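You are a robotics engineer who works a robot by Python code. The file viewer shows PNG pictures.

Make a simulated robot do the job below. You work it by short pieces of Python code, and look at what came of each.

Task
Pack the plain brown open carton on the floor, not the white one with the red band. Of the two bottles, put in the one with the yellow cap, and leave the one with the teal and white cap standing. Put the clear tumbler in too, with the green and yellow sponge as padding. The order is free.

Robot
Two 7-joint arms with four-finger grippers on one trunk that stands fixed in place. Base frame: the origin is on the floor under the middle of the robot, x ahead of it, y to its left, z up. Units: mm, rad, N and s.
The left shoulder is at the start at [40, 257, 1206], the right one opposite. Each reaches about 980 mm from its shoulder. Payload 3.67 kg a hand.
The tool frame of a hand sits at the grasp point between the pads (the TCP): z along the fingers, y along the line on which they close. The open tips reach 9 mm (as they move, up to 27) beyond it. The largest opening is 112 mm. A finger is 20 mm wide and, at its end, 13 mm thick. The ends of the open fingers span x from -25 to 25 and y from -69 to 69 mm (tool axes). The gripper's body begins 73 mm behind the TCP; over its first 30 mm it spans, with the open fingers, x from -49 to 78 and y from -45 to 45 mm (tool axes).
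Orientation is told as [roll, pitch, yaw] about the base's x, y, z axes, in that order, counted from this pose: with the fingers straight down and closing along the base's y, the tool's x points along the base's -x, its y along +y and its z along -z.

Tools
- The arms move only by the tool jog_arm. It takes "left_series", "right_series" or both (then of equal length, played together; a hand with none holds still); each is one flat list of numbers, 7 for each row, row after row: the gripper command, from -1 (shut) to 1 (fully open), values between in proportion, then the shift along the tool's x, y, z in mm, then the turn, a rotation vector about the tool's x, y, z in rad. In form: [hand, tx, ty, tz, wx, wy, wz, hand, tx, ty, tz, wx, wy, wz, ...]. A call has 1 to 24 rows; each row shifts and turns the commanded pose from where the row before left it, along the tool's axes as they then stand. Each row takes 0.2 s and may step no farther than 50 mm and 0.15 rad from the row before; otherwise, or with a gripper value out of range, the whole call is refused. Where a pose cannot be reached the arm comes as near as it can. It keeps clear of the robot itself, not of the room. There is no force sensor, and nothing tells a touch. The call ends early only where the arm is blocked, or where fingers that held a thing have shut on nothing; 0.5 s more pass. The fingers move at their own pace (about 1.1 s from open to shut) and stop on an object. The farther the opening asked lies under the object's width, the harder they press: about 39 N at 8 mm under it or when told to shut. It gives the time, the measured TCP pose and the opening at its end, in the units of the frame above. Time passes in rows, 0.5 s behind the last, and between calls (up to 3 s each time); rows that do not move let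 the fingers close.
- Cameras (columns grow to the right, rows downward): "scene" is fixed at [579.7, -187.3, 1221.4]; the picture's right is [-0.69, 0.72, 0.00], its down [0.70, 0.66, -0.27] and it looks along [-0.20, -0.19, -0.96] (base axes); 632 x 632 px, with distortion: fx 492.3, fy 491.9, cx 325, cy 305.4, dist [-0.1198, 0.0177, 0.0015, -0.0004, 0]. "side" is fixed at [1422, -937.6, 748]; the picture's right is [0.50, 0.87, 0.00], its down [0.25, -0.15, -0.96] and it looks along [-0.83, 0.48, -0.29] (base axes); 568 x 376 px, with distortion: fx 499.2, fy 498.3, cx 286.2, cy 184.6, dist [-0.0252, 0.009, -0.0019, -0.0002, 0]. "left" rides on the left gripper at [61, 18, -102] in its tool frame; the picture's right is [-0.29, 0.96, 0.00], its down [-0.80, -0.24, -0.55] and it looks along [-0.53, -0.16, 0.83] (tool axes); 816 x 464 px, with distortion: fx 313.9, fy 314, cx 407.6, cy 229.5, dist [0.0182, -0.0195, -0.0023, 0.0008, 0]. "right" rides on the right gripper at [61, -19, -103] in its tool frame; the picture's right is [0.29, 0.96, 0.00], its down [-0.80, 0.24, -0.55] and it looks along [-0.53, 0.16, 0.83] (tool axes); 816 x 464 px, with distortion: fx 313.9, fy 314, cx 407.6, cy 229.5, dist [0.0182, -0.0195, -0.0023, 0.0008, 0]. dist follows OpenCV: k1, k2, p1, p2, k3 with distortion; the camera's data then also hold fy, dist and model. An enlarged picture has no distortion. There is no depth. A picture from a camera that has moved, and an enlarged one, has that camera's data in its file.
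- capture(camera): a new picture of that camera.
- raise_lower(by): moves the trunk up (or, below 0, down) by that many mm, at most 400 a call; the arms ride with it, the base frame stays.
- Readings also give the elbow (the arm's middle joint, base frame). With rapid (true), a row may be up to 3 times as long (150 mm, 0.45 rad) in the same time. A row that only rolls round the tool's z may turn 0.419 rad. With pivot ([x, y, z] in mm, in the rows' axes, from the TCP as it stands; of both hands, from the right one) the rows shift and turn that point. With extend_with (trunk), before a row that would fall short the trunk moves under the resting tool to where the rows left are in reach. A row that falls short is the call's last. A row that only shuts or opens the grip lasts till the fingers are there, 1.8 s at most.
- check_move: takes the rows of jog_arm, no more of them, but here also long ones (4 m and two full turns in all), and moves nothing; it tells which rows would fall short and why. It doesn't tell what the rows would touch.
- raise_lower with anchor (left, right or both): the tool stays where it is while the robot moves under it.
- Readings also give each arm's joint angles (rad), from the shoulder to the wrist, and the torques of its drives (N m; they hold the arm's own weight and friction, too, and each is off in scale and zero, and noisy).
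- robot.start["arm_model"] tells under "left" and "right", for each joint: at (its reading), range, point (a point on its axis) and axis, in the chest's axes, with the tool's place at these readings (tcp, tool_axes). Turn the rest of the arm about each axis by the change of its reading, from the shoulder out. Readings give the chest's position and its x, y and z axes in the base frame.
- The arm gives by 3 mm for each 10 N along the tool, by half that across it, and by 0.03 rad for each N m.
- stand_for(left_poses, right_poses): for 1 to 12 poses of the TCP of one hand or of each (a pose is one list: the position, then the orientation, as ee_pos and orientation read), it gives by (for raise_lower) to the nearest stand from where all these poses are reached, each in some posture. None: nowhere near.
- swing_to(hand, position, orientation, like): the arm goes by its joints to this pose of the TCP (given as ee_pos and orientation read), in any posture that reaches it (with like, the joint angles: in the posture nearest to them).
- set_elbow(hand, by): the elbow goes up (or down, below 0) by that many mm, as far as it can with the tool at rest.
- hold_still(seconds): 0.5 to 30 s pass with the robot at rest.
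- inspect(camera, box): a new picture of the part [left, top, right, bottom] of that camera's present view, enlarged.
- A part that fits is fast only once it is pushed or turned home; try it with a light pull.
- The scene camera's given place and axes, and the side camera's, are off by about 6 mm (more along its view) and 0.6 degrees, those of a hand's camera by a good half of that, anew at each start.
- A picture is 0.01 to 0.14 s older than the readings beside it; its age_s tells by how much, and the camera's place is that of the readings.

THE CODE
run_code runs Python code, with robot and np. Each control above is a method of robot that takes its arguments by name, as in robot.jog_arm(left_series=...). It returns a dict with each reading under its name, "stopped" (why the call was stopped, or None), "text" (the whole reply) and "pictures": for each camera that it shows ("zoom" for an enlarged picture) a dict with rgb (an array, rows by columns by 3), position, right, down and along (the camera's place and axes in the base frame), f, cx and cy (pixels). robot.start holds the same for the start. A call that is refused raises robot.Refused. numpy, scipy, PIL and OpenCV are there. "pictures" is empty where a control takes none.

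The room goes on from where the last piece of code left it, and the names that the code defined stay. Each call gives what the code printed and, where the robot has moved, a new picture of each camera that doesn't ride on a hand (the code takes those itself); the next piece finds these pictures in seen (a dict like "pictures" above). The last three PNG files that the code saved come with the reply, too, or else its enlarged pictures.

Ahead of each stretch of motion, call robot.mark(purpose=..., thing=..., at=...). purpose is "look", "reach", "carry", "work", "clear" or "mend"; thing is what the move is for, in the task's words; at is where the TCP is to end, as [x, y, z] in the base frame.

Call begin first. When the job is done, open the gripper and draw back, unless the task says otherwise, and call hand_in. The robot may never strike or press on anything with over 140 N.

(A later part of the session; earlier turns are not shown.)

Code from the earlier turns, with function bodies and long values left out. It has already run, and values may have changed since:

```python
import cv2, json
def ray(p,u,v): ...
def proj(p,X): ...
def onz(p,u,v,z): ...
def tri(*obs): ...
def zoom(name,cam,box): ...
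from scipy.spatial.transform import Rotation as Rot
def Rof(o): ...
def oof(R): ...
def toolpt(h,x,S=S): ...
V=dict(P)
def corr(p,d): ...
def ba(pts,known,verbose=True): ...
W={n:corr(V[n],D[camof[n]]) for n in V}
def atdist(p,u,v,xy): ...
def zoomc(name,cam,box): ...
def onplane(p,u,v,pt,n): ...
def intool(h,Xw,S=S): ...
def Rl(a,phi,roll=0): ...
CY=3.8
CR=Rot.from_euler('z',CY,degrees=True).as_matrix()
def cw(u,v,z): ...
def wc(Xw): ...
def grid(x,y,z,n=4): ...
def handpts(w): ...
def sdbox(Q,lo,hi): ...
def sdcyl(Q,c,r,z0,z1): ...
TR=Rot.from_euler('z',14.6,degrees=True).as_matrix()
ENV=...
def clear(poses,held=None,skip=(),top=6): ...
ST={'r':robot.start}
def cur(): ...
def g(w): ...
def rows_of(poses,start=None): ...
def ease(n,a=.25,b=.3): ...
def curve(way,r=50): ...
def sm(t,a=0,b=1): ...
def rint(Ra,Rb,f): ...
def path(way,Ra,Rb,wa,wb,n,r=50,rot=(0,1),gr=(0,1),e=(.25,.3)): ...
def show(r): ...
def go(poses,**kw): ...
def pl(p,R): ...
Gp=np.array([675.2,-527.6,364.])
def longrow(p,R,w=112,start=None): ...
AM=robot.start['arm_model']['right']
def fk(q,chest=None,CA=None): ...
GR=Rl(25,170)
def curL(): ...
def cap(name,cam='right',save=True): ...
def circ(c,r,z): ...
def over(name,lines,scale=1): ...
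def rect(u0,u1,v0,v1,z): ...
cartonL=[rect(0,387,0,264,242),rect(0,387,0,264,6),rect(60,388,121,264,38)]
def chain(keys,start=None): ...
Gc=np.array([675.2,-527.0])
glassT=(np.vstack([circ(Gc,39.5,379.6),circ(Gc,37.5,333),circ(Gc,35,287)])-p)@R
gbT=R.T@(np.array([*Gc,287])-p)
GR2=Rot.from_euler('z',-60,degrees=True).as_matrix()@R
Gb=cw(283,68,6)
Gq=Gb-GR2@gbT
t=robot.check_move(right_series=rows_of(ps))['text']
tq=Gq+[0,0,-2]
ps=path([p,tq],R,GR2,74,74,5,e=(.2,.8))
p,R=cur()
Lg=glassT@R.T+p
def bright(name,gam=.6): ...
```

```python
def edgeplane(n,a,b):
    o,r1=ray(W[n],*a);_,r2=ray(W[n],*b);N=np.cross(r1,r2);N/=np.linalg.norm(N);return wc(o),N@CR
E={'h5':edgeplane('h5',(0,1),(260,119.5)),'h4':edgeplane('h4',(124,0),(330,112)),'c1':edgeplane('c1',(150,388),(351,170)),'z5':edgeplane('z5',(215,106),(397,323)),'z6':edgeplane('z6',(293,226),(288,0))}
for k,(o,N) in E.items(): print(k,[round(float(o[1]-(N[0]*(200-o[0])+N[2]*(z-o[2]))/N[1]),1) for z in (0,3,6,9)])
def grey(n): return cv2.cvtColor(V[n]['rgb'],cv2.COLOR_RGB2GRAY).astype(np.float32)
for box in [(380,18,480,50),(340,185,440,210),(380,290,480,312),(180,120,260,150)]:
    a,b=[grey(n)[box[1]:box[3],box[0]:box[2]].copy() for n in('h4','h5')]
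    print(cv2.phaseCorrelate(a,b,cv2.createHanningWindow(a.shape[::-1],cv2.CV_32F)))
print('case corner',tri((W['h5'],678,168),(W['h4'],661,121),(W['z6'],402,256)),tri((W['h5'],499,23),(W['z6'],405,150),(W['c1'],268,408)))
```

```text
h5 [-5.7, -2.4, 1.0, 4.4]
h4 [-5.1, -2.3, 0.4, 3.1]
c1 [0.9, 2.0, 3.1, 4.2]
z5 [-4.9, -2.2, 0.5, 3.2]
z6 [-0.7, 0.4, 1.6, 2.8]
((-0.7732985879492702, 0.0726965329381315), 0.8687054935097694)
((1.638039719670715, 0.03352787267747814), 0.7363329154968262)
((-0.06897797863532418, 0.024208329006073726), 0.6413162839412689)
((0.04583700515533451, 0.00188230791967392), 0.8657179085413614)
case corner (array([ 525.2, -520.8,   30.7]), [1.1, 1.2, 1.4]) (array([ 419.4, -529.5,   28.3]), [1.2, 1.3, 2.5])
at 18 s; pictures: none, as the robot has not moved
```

```python
sc=np.array([onz(W['z1'],u,v,316) for u,v in [(517,388),(602,455),(497,593),(412,520)]]);print(sc,sc.mean(0))
d=(sc[2]+sc[3]-sc[0]-sc[1])/2;SY=np.degrees(np.arctan2(d[1],d[0]));print(np.linalg.norm(d),np.linalg.norm((sc[1]+sc[2]-sc[0]-sc[3])/2),SY)
SC=sc.mean(0);SRz=Rot.from_euler('z',SY,degrees=True).as_matrix()
SR=Rl(55,180+SY);Sp=np.array([SC[0],SC[1],324.5])+SRz@[-22,0,0];Spre=Sp-SR[:,2]*65
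ENV['glass']=lambda Q:sdcyl(Q,[425,-581.5],39.5,6,99)
ENV['sponge']=lambda Q:sdbox((Q-[SC[0],SC[1],0])@SRz,[-47.5,-32,287],[47.5,32,317])
p,R=cur();p1=p-[0,0,1.5]
ps=path([p1,p1-R[:,2]*75,[415,-530,380],[480,-295,420],Spre],R,SR,96,86,22,r=(30,110,90),rot=(.2,.95),gr=(.3,.6),e=(.2,.25))
ps=[(p1,R,78),(p1,R,96)]+ps
clear(ps[1:],top=10);print(Sp,Spre)
print(robot.check_move(right_series=rows_of(ps))['text'])
SR2=Rl(35,180+CY-2,180);Sq=cw(205,70,76)
chain([(q[0],q[1]) for q in ps[3::4]]+[(Sp,SR),(Spre,SR),([480,-310,420],Rl(48,184,60)),([400,-470,420],Rl(42,184,120)),(Sq+[-10,5,280],Rl(35,182,179)),(Sq,SR2)]);
```

```text
[[ 625.5 -297.6  316. ]
 [ 618.3 -234.8  316. ]
 [ 713.1 -225.8  316. ]
 [ 719.1 -289.3  316. ]] [ 669.  -261.9  316. ]
94.58710767893773 63.50398136697937 5.2242038793360175
[((8.0, 0), ('glass', 'fing')), ((14.0, 0), ('glass', 'knuck')), ((14.3, 22), ('bottle', 'knuck')), ((16.6, 19), ('bottle', 'fing')), ((23.2, 0), ('table', 'knuck')), ((23.4, 0), ('wall-y', 'fing')), ((24.4, 0), ('cases', 'fing')), ((26.3, 8), ('table', 'fing')), ((31.4, 22), ('sponge', 'fing')), ((33.1, 0), ('wall+x', 'knuck'))]
[ 647.1 -263.9  324.5] [ 594.  -268.7  361.8]
every row is in reach
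every row is in reach
at 18 s; pictures: scene, side
```

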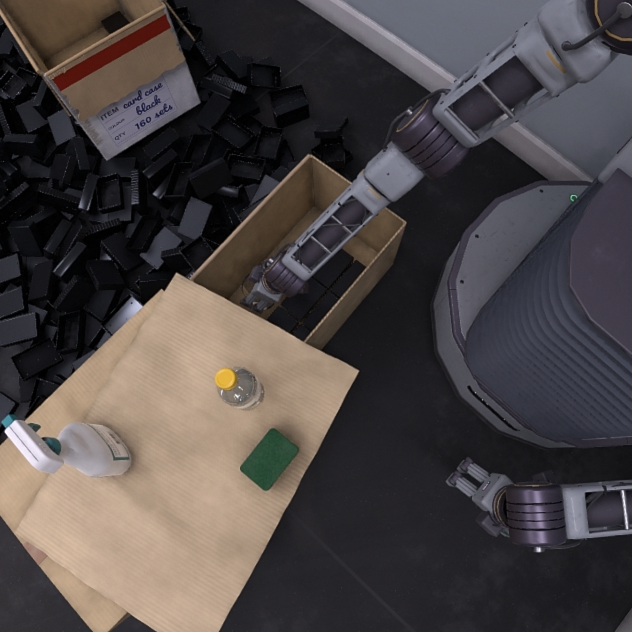

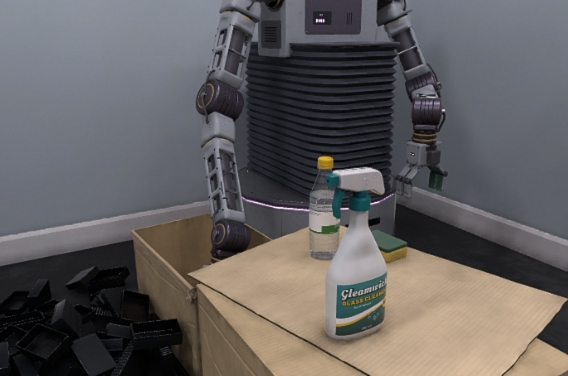

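```python
p,R=cur();p1=p-[0,0,1.5];up=np.array([412,-545,270.])
ps=[(p1,R,77),(p1,R,96)]+path([p1,p1-R[:,2]*60,up],R,R,96,96,7,r=30,e=(.5,.25))
clear(ps[1:])
robot.mark(purpose='clear',thing='clear tumbler',at=up.tolist())
go(ps)
assert ST['r']['stopped'] is None
p,R=cur();Spre2=Spre+[-3,4,3]
ps=path([p,[415,-520,385],[465,-275,415],Spre2],R,SR,96,84,16,r=(80,100),rot=(0,.95),gr=(.1,.5),e=(.15,.3))
clear(ps);t=robot.check_move(right_series=rows_of(ps))['text'];print(t);assert t.startswith('every')
robot.mark(purpose='reach',thing='green and yellow sponge',at=Sp.tolist())
go(ps)
def spongeL(z): return [np.array([SC[0],SC[1],z])+SRz@[a*47.3,b*31.8,0] for a,b in [(-1,-1),(1,-1),(1,1),(-1,1),(-1,-1)]]
cap('h6');over('h6',[spongeL(316),spongeL(287)],2)
zoomc('c3','scene',[170,230,310,370]);over('c3',[circ([425,-581.5],39.5,99)])
```

```text
[((8.0, 0), ('glass', 'fing')), ((14.0, 0), ('glass', 'knuck')), ((23.2, 0), ('table', 'knuck')), ((23.4, 0), ('wall-y', 'fing')), ((24.4, 0), ('cases', 'fing')), ((29.3, 0), ('table', 'fing'))]
stopped None
t 20.2
right_ee_pos [411.8, -546.6, 270.3]
right_orientation [0.011, -0.437, -1.223]
right_gripper_width 96.2
right_joint angles [-0.269, 0.665, -0.066, 1.621, 0.188, -1.206, 1.452]
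right_joint torques [11.66, 17.96, 8.35, 10.98, -1.01, -0.07, -0.04]
right_elbow [-2.9, -472.4, 603.7]
chest position [2.1, -2.1, 879.0]
left_ee_pos [457.7, 59.9, 324.5]
err [-0.2 -1.6  0.3] [-0.1  0.   0. ]
[((20.0, 15), ('bottle', 'knuck')), ((25.4, 13), ('bottle', 'fing')), ((31.9, 1), ('table', 'fing')), ((32.2, 0), ('table', 'knuck')), ((33.0, 15), ('sponge', 'fing')), ((57.2, 0), ('wall+x', 'fing'))]
every row is in reach
stopped None
t 23.8
right_ee_pos [593.2, -263.6, 365.4]
right_orientation [0.009, -0.96, 0.082]
right_gripper_width 84.2
right_joint angles [0.028, 0.705, -0.586, 1.737, -0.134, -0.588, 0.935]
right_joint torques [17.42, 11.29, 8.54, 13.08, -0.82, 0.39, -0.05]
right_elbow [75.7, -472.1, 606.4]
chest position [2.0, -0.1, 880.4]
left_ee_pos [457.6, 60.1, 324.5]
err [2.2 1.1 0.6] [ 0.3  0.  -0.1]
c3 (632, 632, 3) 2186.1 698.6 341.0
at 24 s; pictures: scene, side, h6.png, c3.png
```

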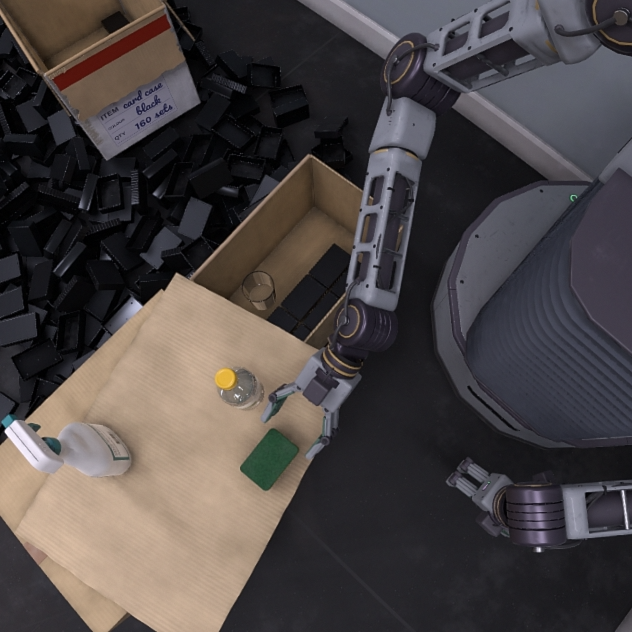

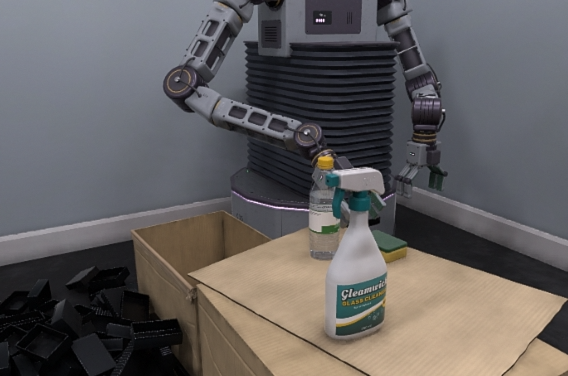

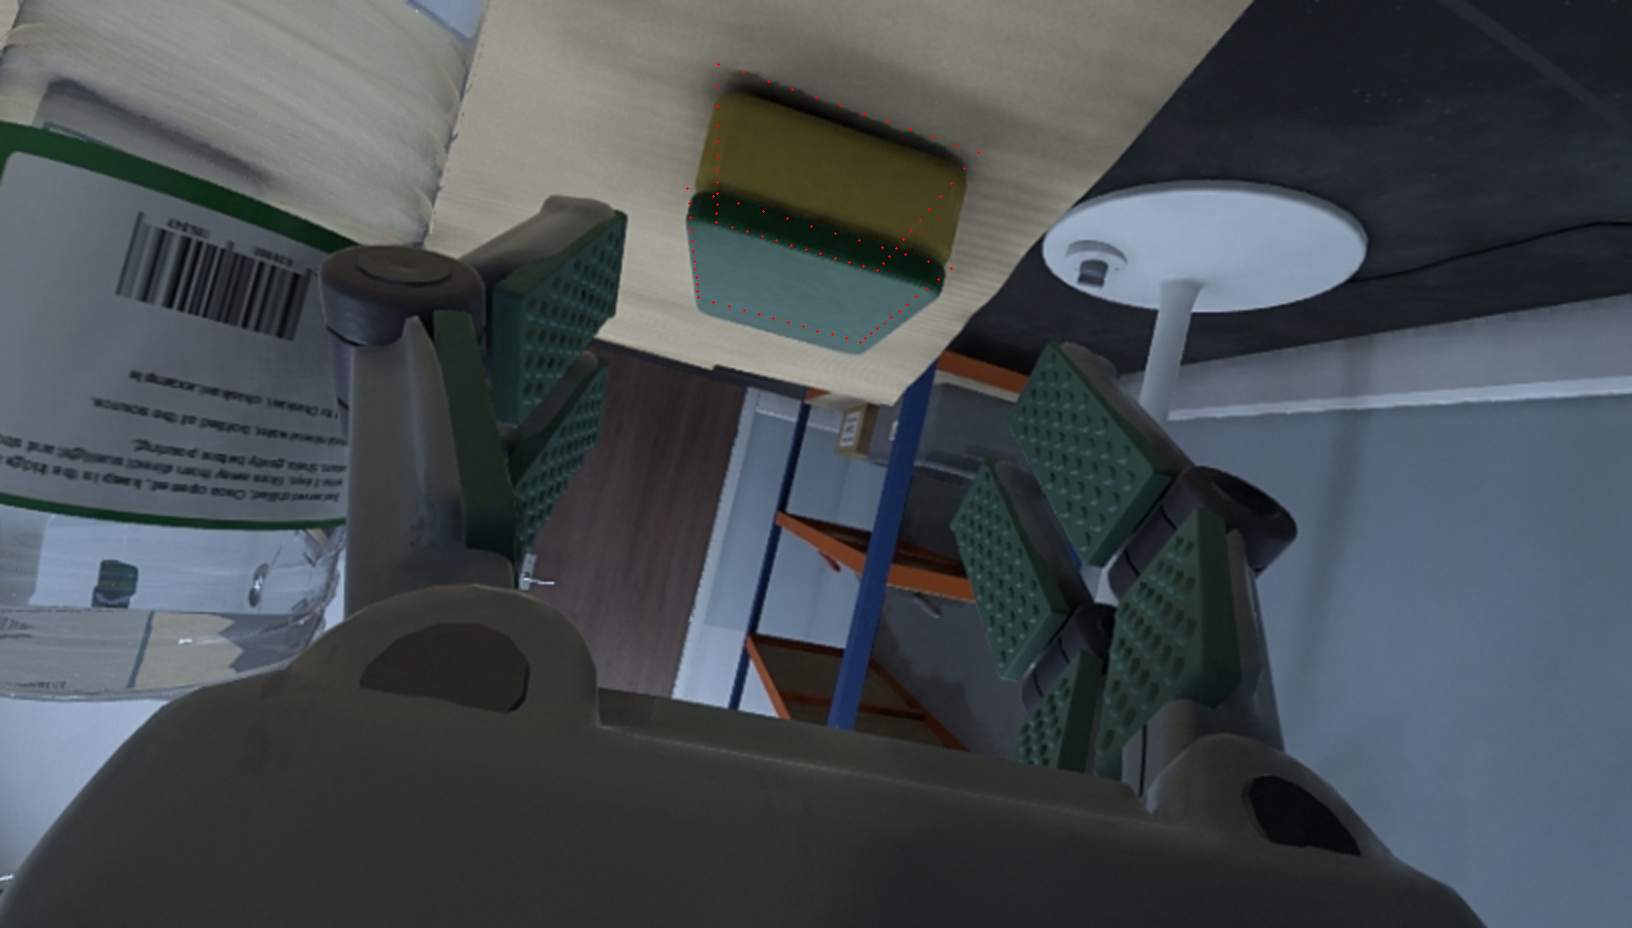

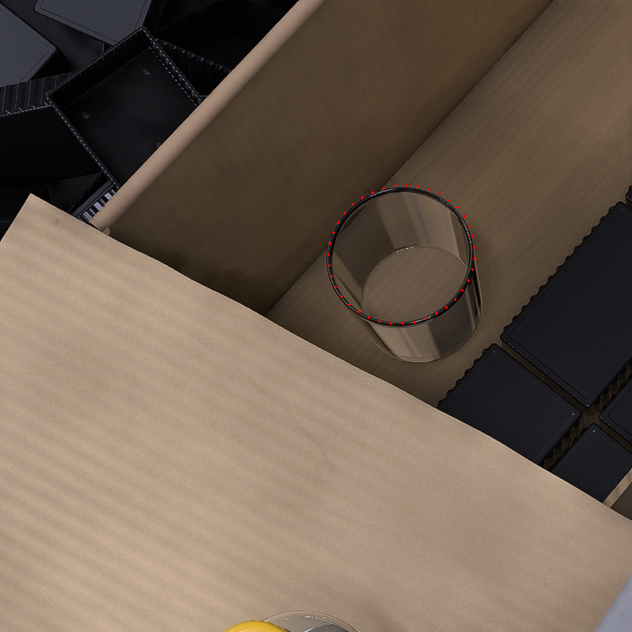

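```python
ex=SRz[:,0];ey=SRz[:,1]
def insp(Xw): return (Xw-[SC[0],SC[1],0])@SRz
for nm,uv,a in [('far top',(715,317),1),('far top',(850,352),1),('near top',(720,219),-1),('near top',(915,281),-1),('near green/yellow',(720,194),-1),('near g/y',(915,254),-1),('near bottom',(750,89),-1),('near bottom',(940,148),-1),('shadow',(850,107),-1)]:
    print(nm,insp(onplane(W['h6'],uv[0]/2,uv[1]/2,SC+ex*a*47,ex)))
zoomc('t3','side',[350,205,430,275]);over('t3',[spongeL(319),spongeL(288)],2)
cap('l1','left');over('l1',[spongeL(319),spongeL(288)],2)
```

```text
far top [ 47.  -23.9 321.6]
far top [ 47.   29.  320.9]
near top [-47.  -23.1 320.5]
near top [-47.   24.2 321.4]
near green/yellow [-47.  -24.4 315.1]
near g/y [-47.   22.7 315.2]
near bottom [-47.  -23.5 290. ]
near bottom [-47.   22.7 289. ]
shadow [-47.   -0.4 286.5]
t3 (377, 568, 3) 2662.7 -271.3 -109.2
at 24 s; pictures: t3.png, l1.png
```

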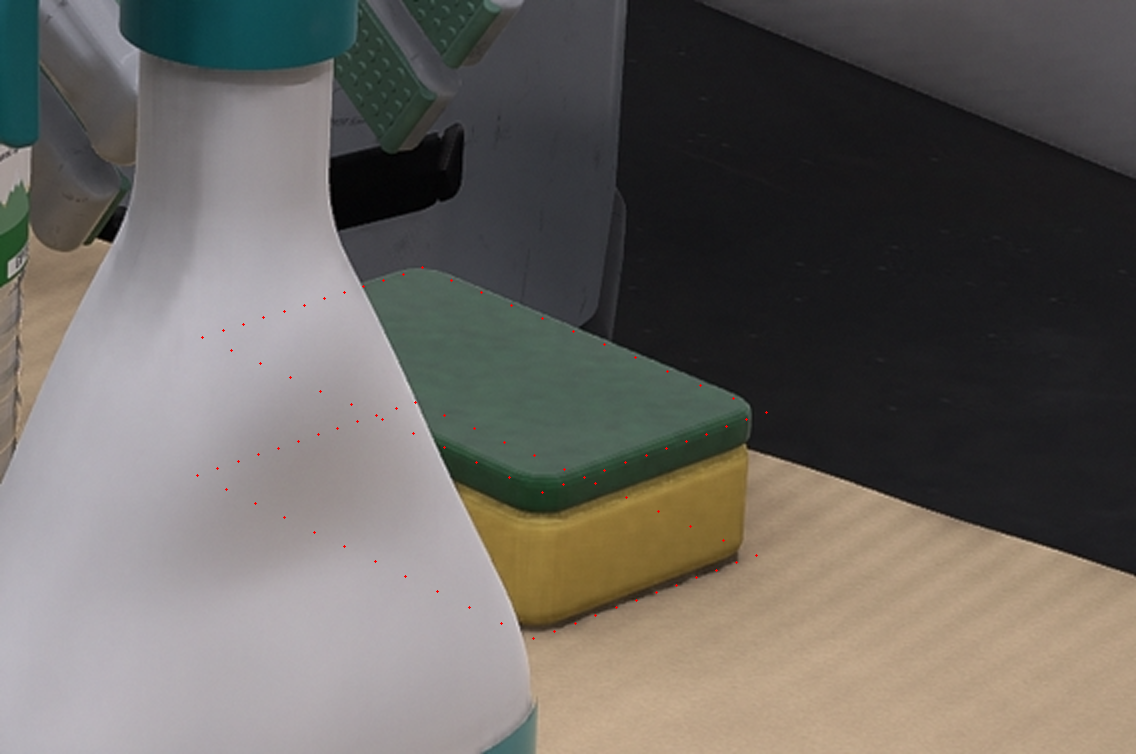

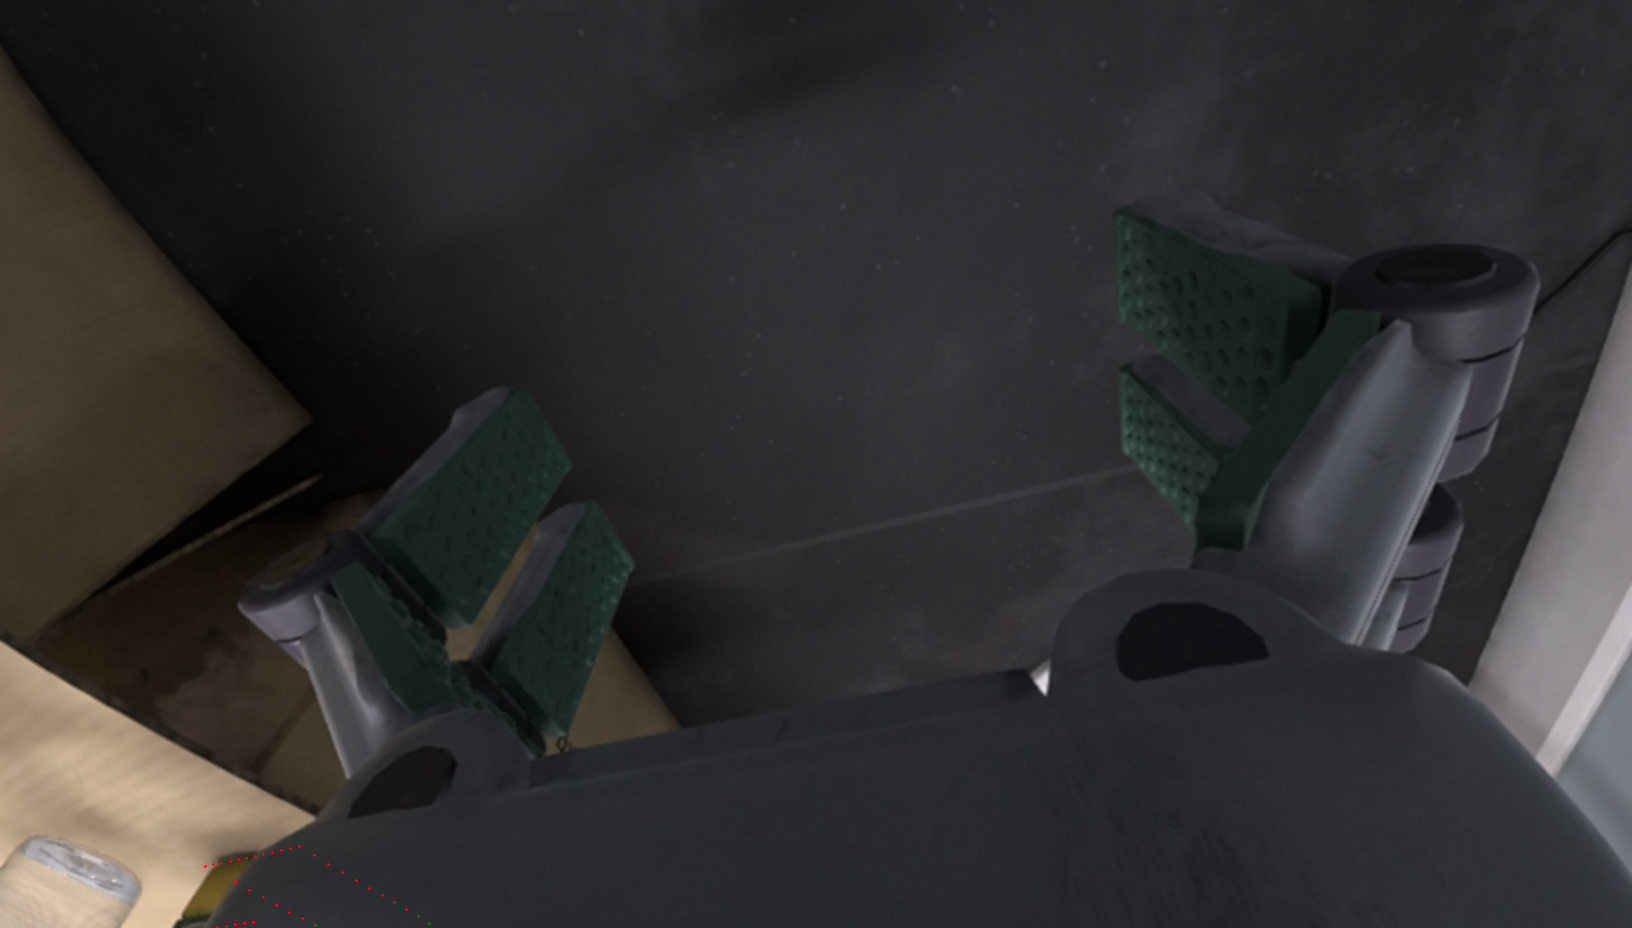

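```python
SC=np.array([668.5,-261.5,304.5]);Sp=np.array([SC[0],SC[1],327])+SRz@[-22,0,0]
p,R=cur();ps=path([p,Sp],R,SR,84,80,6,e=(.3,.6));clear(ps)
robot.mark(purpose='reach',thing='green and yellow sponge',at=Sp.tolist())
go(ps+[(Sp,SR,57)])
cap('h7');over('h7',[spongeL(320.5),spongeL(288.5)],2)
zoomc('t4','side',[350,195,430,275]);zoomc('c4','scene',[205,360,345,500]);
```

```text
[((7.1, 2), ('sponge', 'fing')), ((7.5, 5), ('table', 'fing')), ((14.7, 5), ('sponge', 'knuck')), ((16.1, 5), ('bottle', 'knuck')), ((24.2, 4), ('bottle', 'fing')), ((24.9, 5), ('table', 'cam'))]
stopped None
t 26.7
right_ee_pos [645.2, -263.8, 327.6]
right_orientation [-0.006, -0.954, 0.094]
right_gripper_width 58.1
right_joint angles [0.182, 0.599, -0.653, 1.477, -0.124, -0.492, 0.901]
right_joint torques [21.25, 9.15, 8.63, 11.45, -0.7, 0.41, -0.06]
right_elbow [117.1, -439.4, 588.2]
chest position [2.0, -0.0, 880.1]
left_ee_pos [457.7, 60.1, 324.5]
err [-1.4 -0.3  0.6] [-0.2  0.3 -0.1]
t4 (377, 568, 3) 2332.9 -202.6 -49.1
c4 (632, 632, 3) 2148.2 539.8 -238.9
at 27 s; pictures: scene, side, h7.png, t4.png, c4.png
```

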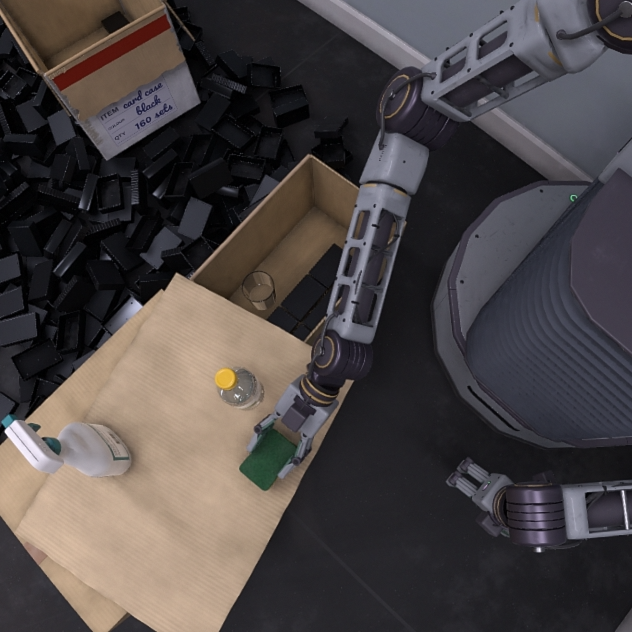

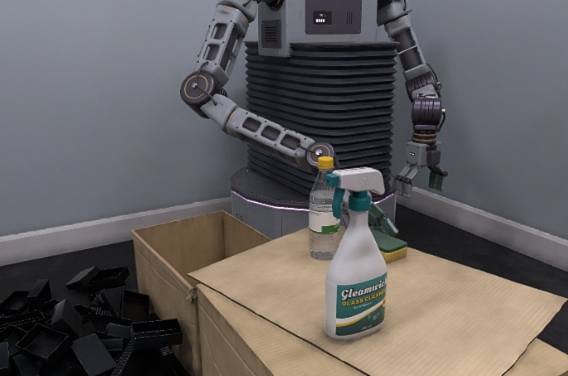

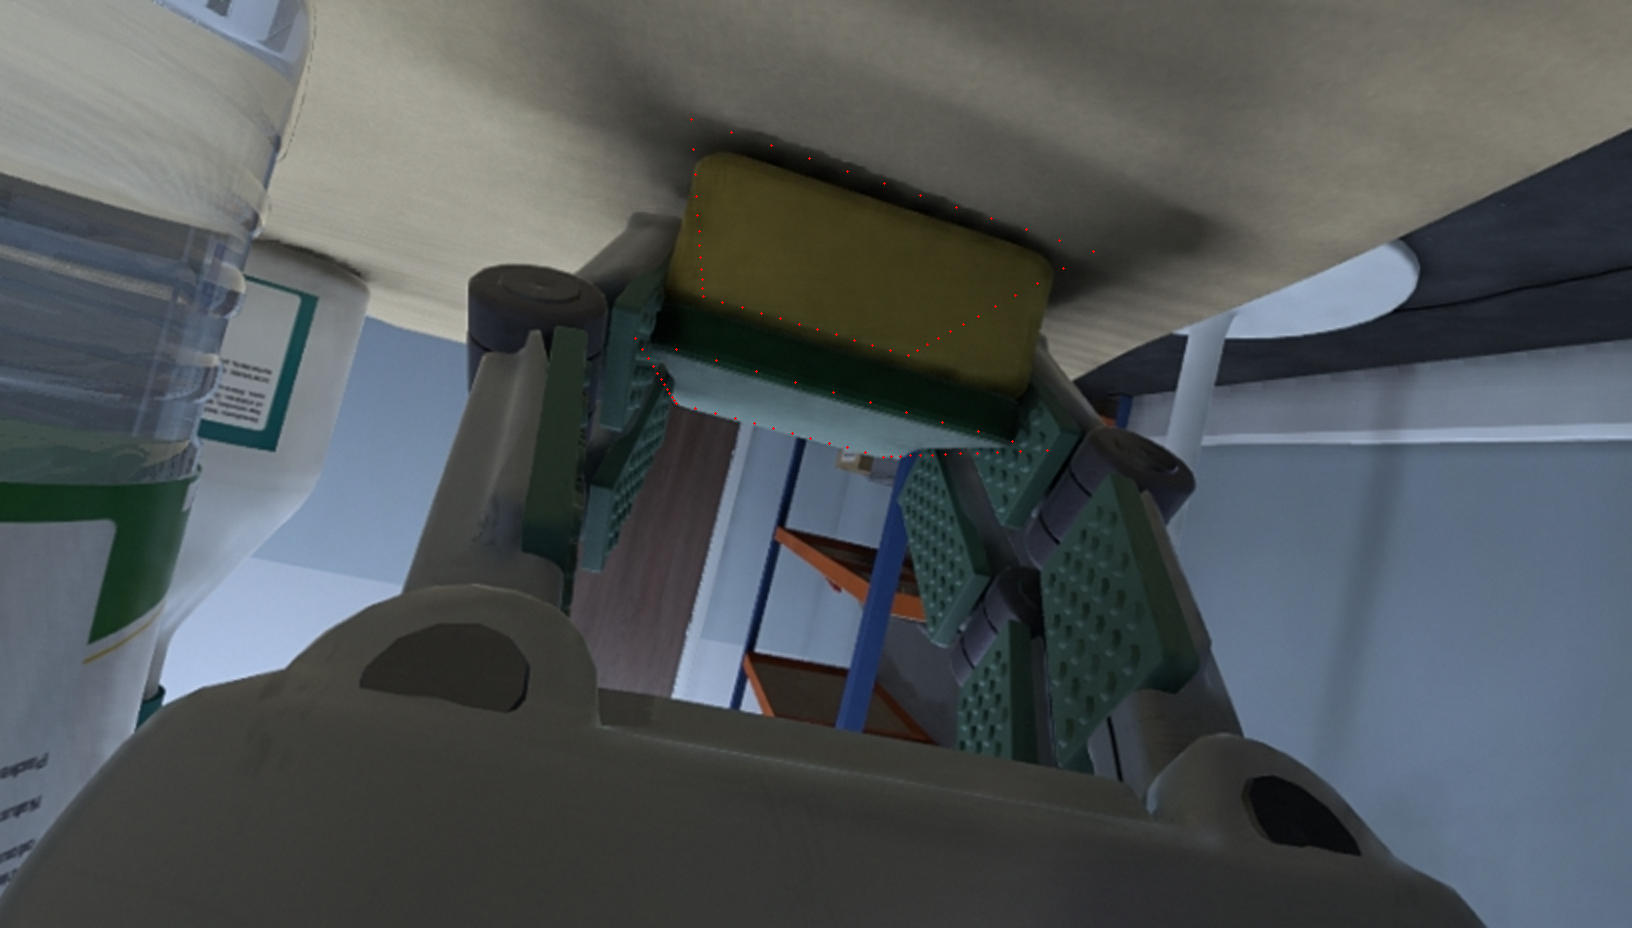

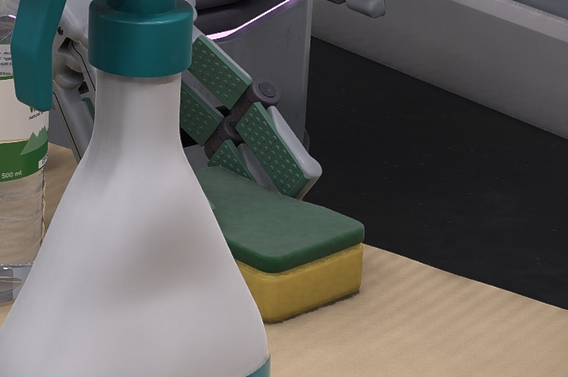

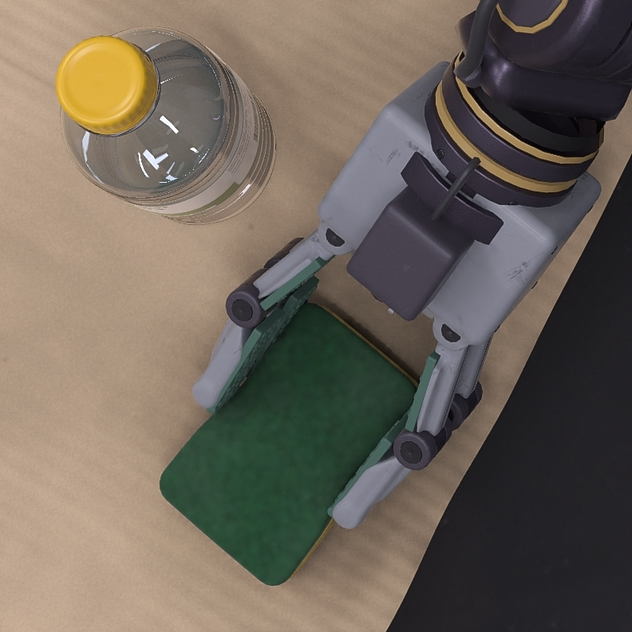

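```python
p,R=cur();RsT=R.T@SRz;scT=R.T@(SC+[0,0,.5]-p)
spT=grid((-47.3,47.3),(-31.8,31.8),(-16,16),5)@RsT.T+scT
eu,ev=CR[:,0],CR[:,1];Rs2=np.stack([[0,0,-1.],-ev,-eu],1);SR2=Rs2@RsT.T
Sq=cw(228,70,7+47.3)-SR2@scT;print(Sq,wc(Sq),oof(SR2))
above=Sq+CR@[-14,22,0];above[2]=335
Rflip=Rot.from_rotvec([0,0,np.pi]).as_matrix()
n=24;c=curve([p,p+[-8,2,40],[500,-280,395],[375,-470,395],above],(25,90,70))
v=np.array([0,.03,.08,.13]+[.147]*18+[.12,.06]);th=np.cumsum(v);print(th[-1])
ps=[(c(f),rint(R,SR2@Rflip,t/np.pi)@Rot.from_rotvec([0,0,t]).as_matrix(),57) for f,t in zip(ease(n,.12,.25),th)]
ENV['table']=lambda Q:sdbox((Q-[546,-660,0])@TR,[-4,0,0],[600,420,288.5])
clear(ps[1:],held=spT,skip=('sponge',),top=10)
print(robot.check_move(right_series=rows_of(ps))['text'])
chain([(q[0],q[1]) for q in ps[1::2]]+[(Sq+[-10,0,100],SR2),(Sq,SR2),(Sq-[0,0,8],SR2)])
clear([(Sq,SR2,76)],held=spT,skip=('sponge',),top=10)
```

```text
[ 346.8 -584.7   77.7] [205.4  70.2  77.7] [-0.   0.6 -3.1]
3.065999999999999
[((17.2, 0), ('table', 'held')), ((20.9, 0), ('table', 'fing')), ((23.8, 2), ('bottle', 'knuck')), ((26.9, 5), ('bottle', 'held')), ((29.4, 3), ('bottle', 'fing')), ((35.8, 0), ('bottle', 'body')), ((41.8, 0), ('table', 'cam')), ((42.1, 0), ('table', 'knuck')), ((53.1, 0), ('bottle', 'cam')), ((62.3, 22), ('wall-y', 'held'))]
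every row is in reach
every row is in reach
[((0.2, 0), ('glass', 'held')), ((7.4, 0), ('cases', 'fing')), ((11.0, 0), ('wall-y', 'knuck')), ((15.9, 0), ('wall-y', 'wrist')), ((18.1, 0), ('glass', 'fing')), ((19.0, 0), ('wall-y', 'fing')), ((19.2, 0), ('cases', 'held')), ((23.8, 0), ('wall-x', 'wrist')), ((27.6, 0), ('wall-y', 'body')), ((38.2, 0), ('wall-y', 'held'))]
at 27 s; pictures: scene, side
```

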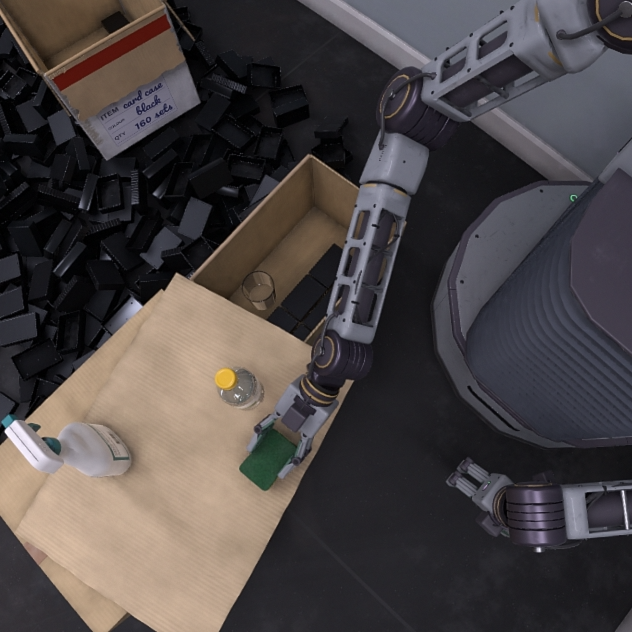

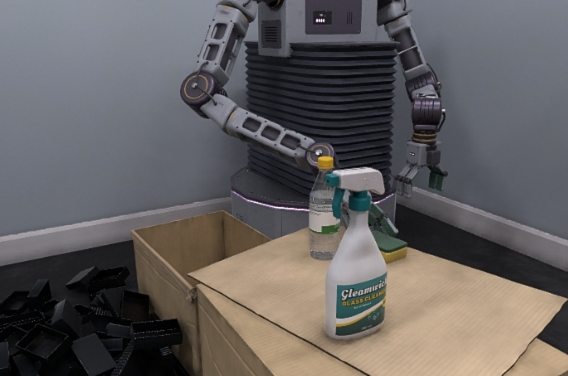

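```python
print([onz(W['scene'],u,v,0) for u,v in [(310,10),(420,85),(540,170)]])
def ik(q,p,R):
    q=np.array(q,float);lo,hi=np.array(AM['range']).T
    for _ in range(60):
        p1,R1,J,AX=fk(q);e=np.r_[(p-p1)/300,Rot.from_matrix(R@R1.T).as_rotvec()]
        Jm=np.vstack([np.cross(AX,p1-J).T/300,AX.T]);q=np.clip(q+.5*Jm.T@np.linalg.solve(Jm@Jm.T+1e-3*np.eye(6),e),lo,hi)
    return q,np.linalg.norm(e),J
q=ST['r']['right_joint angles']
for i,(a,b,w) in enumerate(ps+[(Sq+[0,0,z],SR2,0) for z in (200,150,100,50,0)]):
    q,e,J=ik(q,a,b)
    if i%2==0: print(i,np.round(q,2).tolist(),round(e,3),J[3],J[5])
```

```text
[array([ -380.9, -1190.7,     0. ]), array([-382.8, -723.1,    0. ]), array([-393., -278.,    0.])]
0 [0.19, 0.61, -0.66, 1.48, -0.1, -0.5, 0.89] 0.0 [ 120.9 -439.   591.6] [ 464.3 -279.2  460.1]
2 [0.14, 0.65, -0.61, 1.62, -0.04, -0.58, 0.95] 0.0 [ 106.2 -453.6  597.5] [ 451.9 -278.5  494.7]
4 [-0.04, 0.67, -0.47, 1.79, -0.0, -0.65, 1.13] 0.0 [  56.3 -461.3  595.6] [ 406.6 -284.1  514.3]
6 [-0.23, 0.66, -0.32, 1.94, 0.03, -0.69, 1.32] 0.0 [   2.6 -461.   597.1] [ 361.3 -295.5  528.8]
8 [-0.42, 0.64, -0.16, 2.04, 0.12, -0.68, 1.48] 0.0 [ -47.7 -460.4  607.8] [ 322.8 -323.3  539.5]
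10 [-0.57, 0.62, 0.01, 2.09, 0.27, -0.66, 1.61] 0.0 [ -87.8 -459.   622.9] [ 293.6 -362.1  546.4]
12 [-0.68, 0.6, 0.16, 2.11, 0.45, -0.64, 1.72] 0.0 [-118.3 -456.4  638.1] [ 269.7 -404.9  551.5]
14 [-0.77, 0.57, 0.3, 2.1, 0.65, -0.64, 1.82] 0.0 [-142.7 -451.2  651.1] [ 246.4 -448.   554.8]
16 [-0.82, 0.53, 0.4, 2.04, 0.83, -0.65, 1.91] 0.0 [-157.1 -443.3  656.4] [ 226.  -491.3  548.5]
18 [-0.81, 0.49, 0.47, 1.95, 0.97, -0.68, 2.01] 0.0 [-159.9 -433.3  650.8] [ 210.6 -531.4  533. ]
20 [-0.76, 0.44, 0.52, 1.87, 1.03, -0.75, 2.17] 0.0 [-154.6 -420.5  637.1] [ 203.3 -558.   520.1]
22 [-0.71, 0.4, 0.55, 1.83, 1.02, -0.81, 2.37] 0.0 [-147.6 -407.8  623.8] [ 202.  -571.1  515.2]
24 [-0.57, 0.41, 0.5, 1.6, 1.05, -0.78, 2.37] 0.0 [-107.6 -409.5  599.9] [ 219.1 -593.9  458.5]
26 [-0.4, 0.39, 0.4, 1.24, 1.18, -0.64, 2.1] 0.0 [ -57.5 -400.   574.4] [ 219.1 -593.9  358.5]
28 [-0.08, 0.36, 0.42, 0.66, 1.45, -0.58, 1.54] 0.0 [  42.3 -391.5  555.8] [ 219.1 -594.   258.4]
at 27 s; pictures: none, as the robot has not moved
```

```python
robot.mark(purpose='carry',thing='green and yellow sponge',at=Sq.tolist())
go(ps)
def heldsp():
    p,R=cur();return [[p+R@(scT+RsT@[a*47.3,b*31.8,z]) for a,b in [(-1,-1),(1,-1),(1,1),(-1,1),(-1,-1)]] for z in(-16,16)]
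Gw=np.array([425.5,-581.5])
cap('h8');bright('h8',.8);over('h8',heldsp()+cartonL+[circ(Gw,39.5,99)],2)
zoomc('t5','side',[130,150,280,270]);over('t5',heldsp(),2)
zoomc('c5','scene',[180,160,340,320]);over('c5',heldsp());
```

```text
stopped None
t 31.9
right_ee_pos [331.5, -563.8, 331.3]
right_orientation [0.057, 0.623, -2.974]
right_gripper_width 58.1
right_joint angles [-0.716, 0.398, 0.553, 1.833, 1.014, -0.815, 2.429]
right_joint torques [0.11, 16.09, 8.86, 11.83, 0.8, 0.42, 0.06]
right_elbow [-148.7, -409.9, 623.7]
chest position [2.4, -1.3, 879.0]
left_ee_pos [457.6, 60.1, 324.5]
err [ 0.1 -0.2 -3.7] [-0.2 -0.   0.2]
t5 (377, 568, 3) 1558.0 538.2 108.1
c5 (632, 632, 3) 1902.1 572.8 575.2
at 32 s; pictures: scene, side, h8.png, t5.png, c5.png
```

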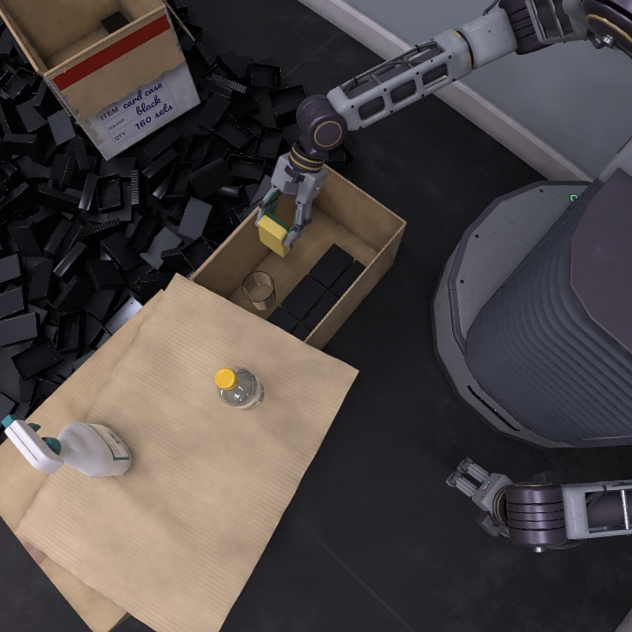

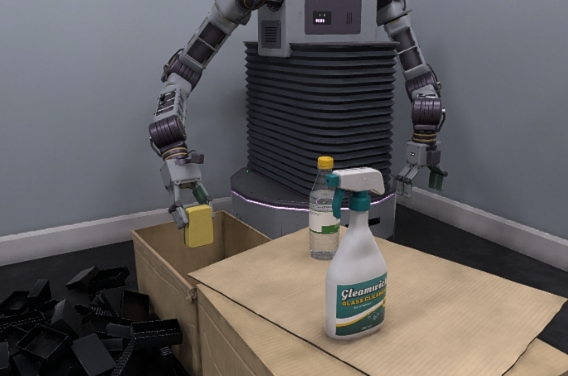

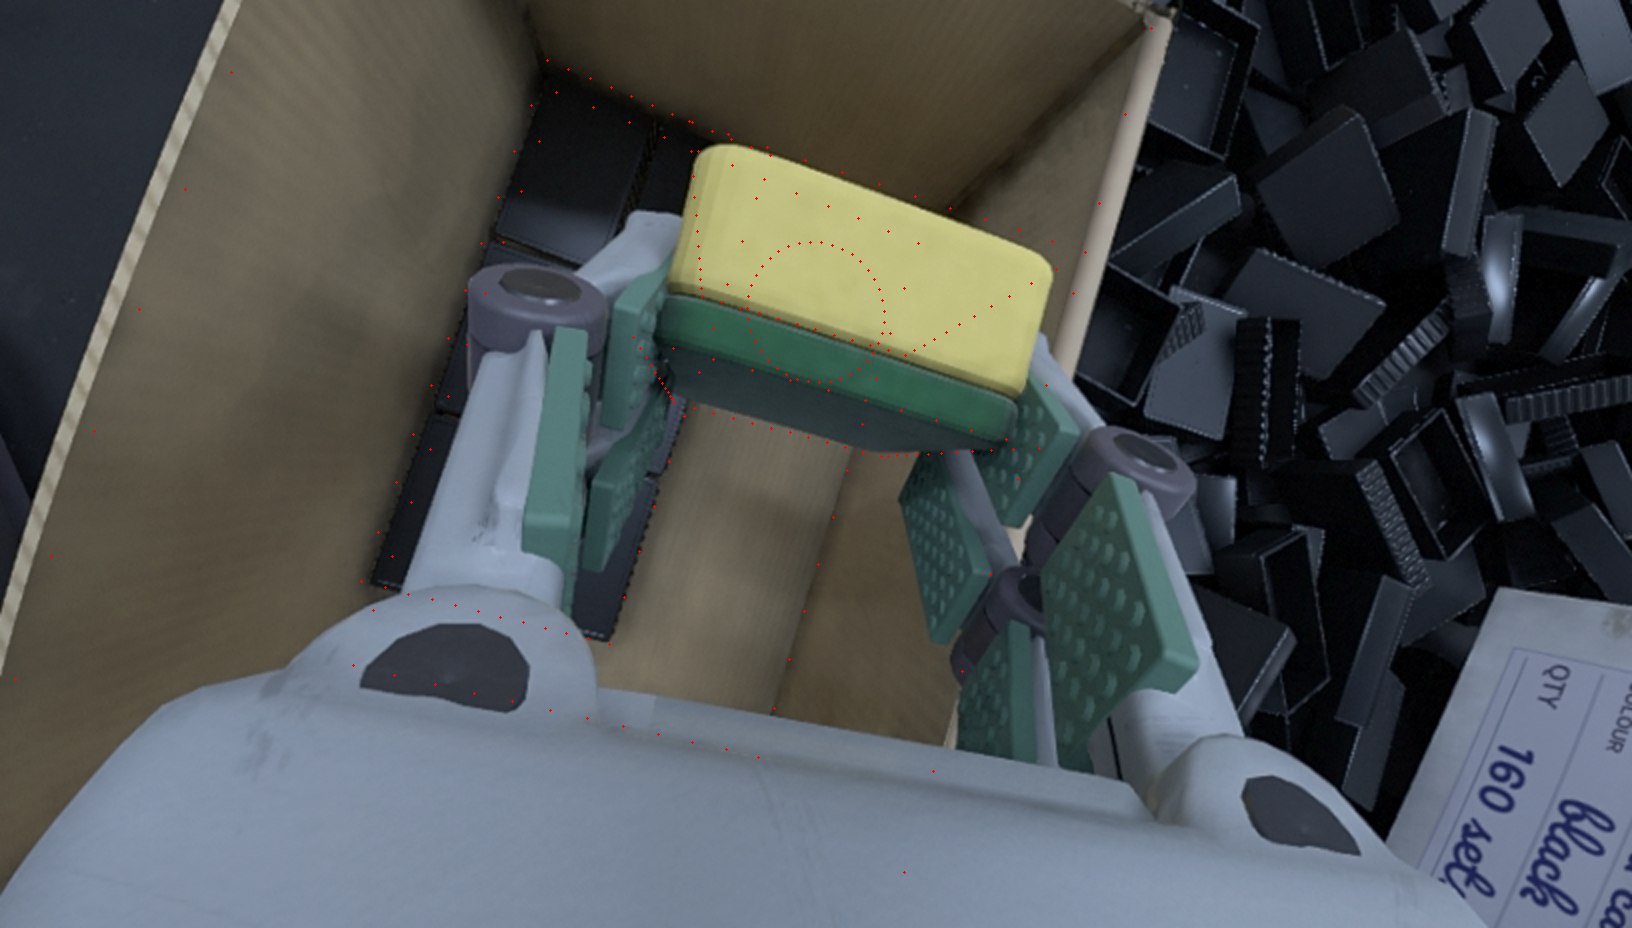

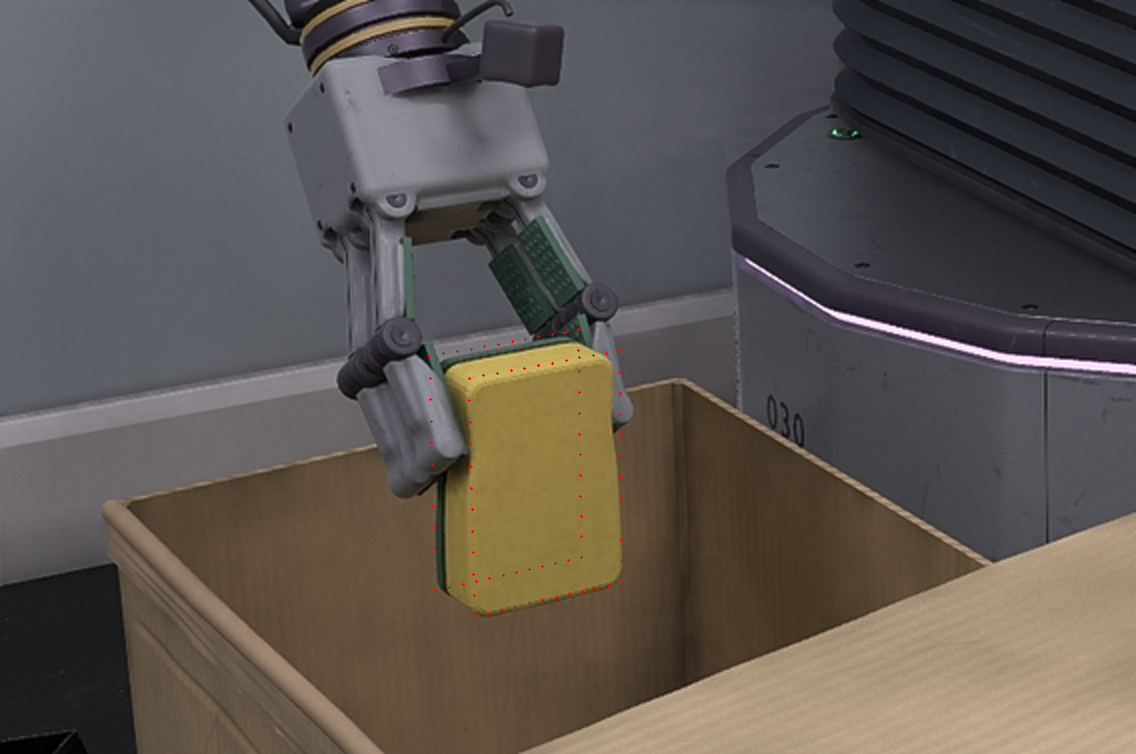

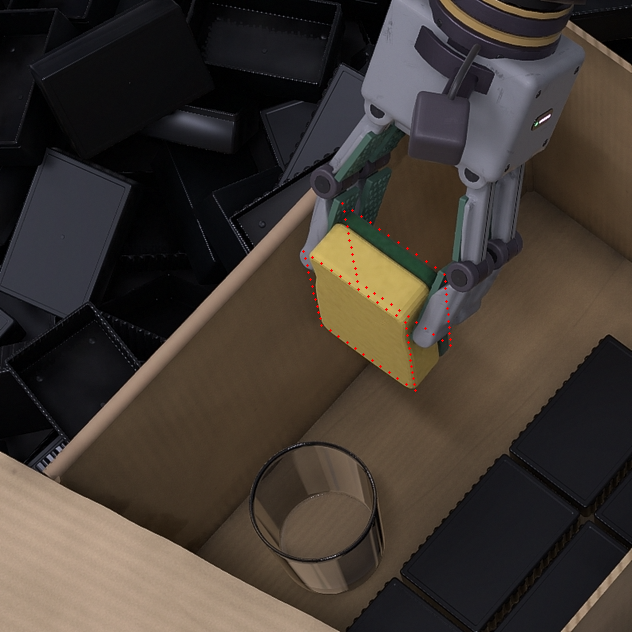

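```python
p,R=cur();tq=Sq+CR@[-7,1,18]
ps=path([p,Sq+CR@[-8,5,120],tq],R,SR2,57,57,10,r=60,rot=(0,.4),e=(.25,.5))
clear(ps,held=spT,skip=('sponge',),top=10)
t=robot.check_move(right_series=rows_of(ps))['text'];print(t);assert t.startswith('every')
robot.mark(purpose='carry',thing='green and yellow sponge',at=Sq.tolist())
go(ps)
cap('h9');bright('h9',.8);over('h9',heldsp()+cartonL+[circ(Gw,39.5,99)],2)
zoomc('c6','scene',[220,220,320,320]);over('c6',heldsp());
```

```text
[((7.2, 9), ('glass', 'held')), ((16.6, 8), ('glass', 'fing')), ((17.7, 7), ('cases', 'held')), ((21.5, 9), ('wall-y', 'knuck')), ((22.5, 9), ('wall-y', 'wrist')), ((23.0, 9), ('wall-x', 'wrist')), ((24.1, 9), ('cases', 'fing')), ((28.6, 9), ('wall-y', 'body')), ((29.5, 9), ('wall-y', 'fing')), ((39.2, 9), ('wall-y', 'held'))]
every row is in reach
stopped None
t 34.4
right_ee_pos [340.9, -581.9, 95.6]
right_orientation [-0.009, 0.617, -3.078]
right_gripper_width 58.1
right_joint angles [-0.197, 0.354, 0.403, 0.857, 1.375, -0.585, 1.705]
right_joint torques [5.78, 20.6, 4.13, 10.53, 0.76, 0.08, 0.07]
right_elbow [5.3, -390.5, 555.2]
chest position [2.8, -1.3, 879.0]
left_ee_pos [457.6, 60.1, 324.5]
err [ 1.2  2.2 -0.1] [ 0.3  0.  -0.1]
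c6 (632, 632, 3) 3079.3 662.9 540.2
at 34 s; pictures: scene, side, h9.png, c6.png
```

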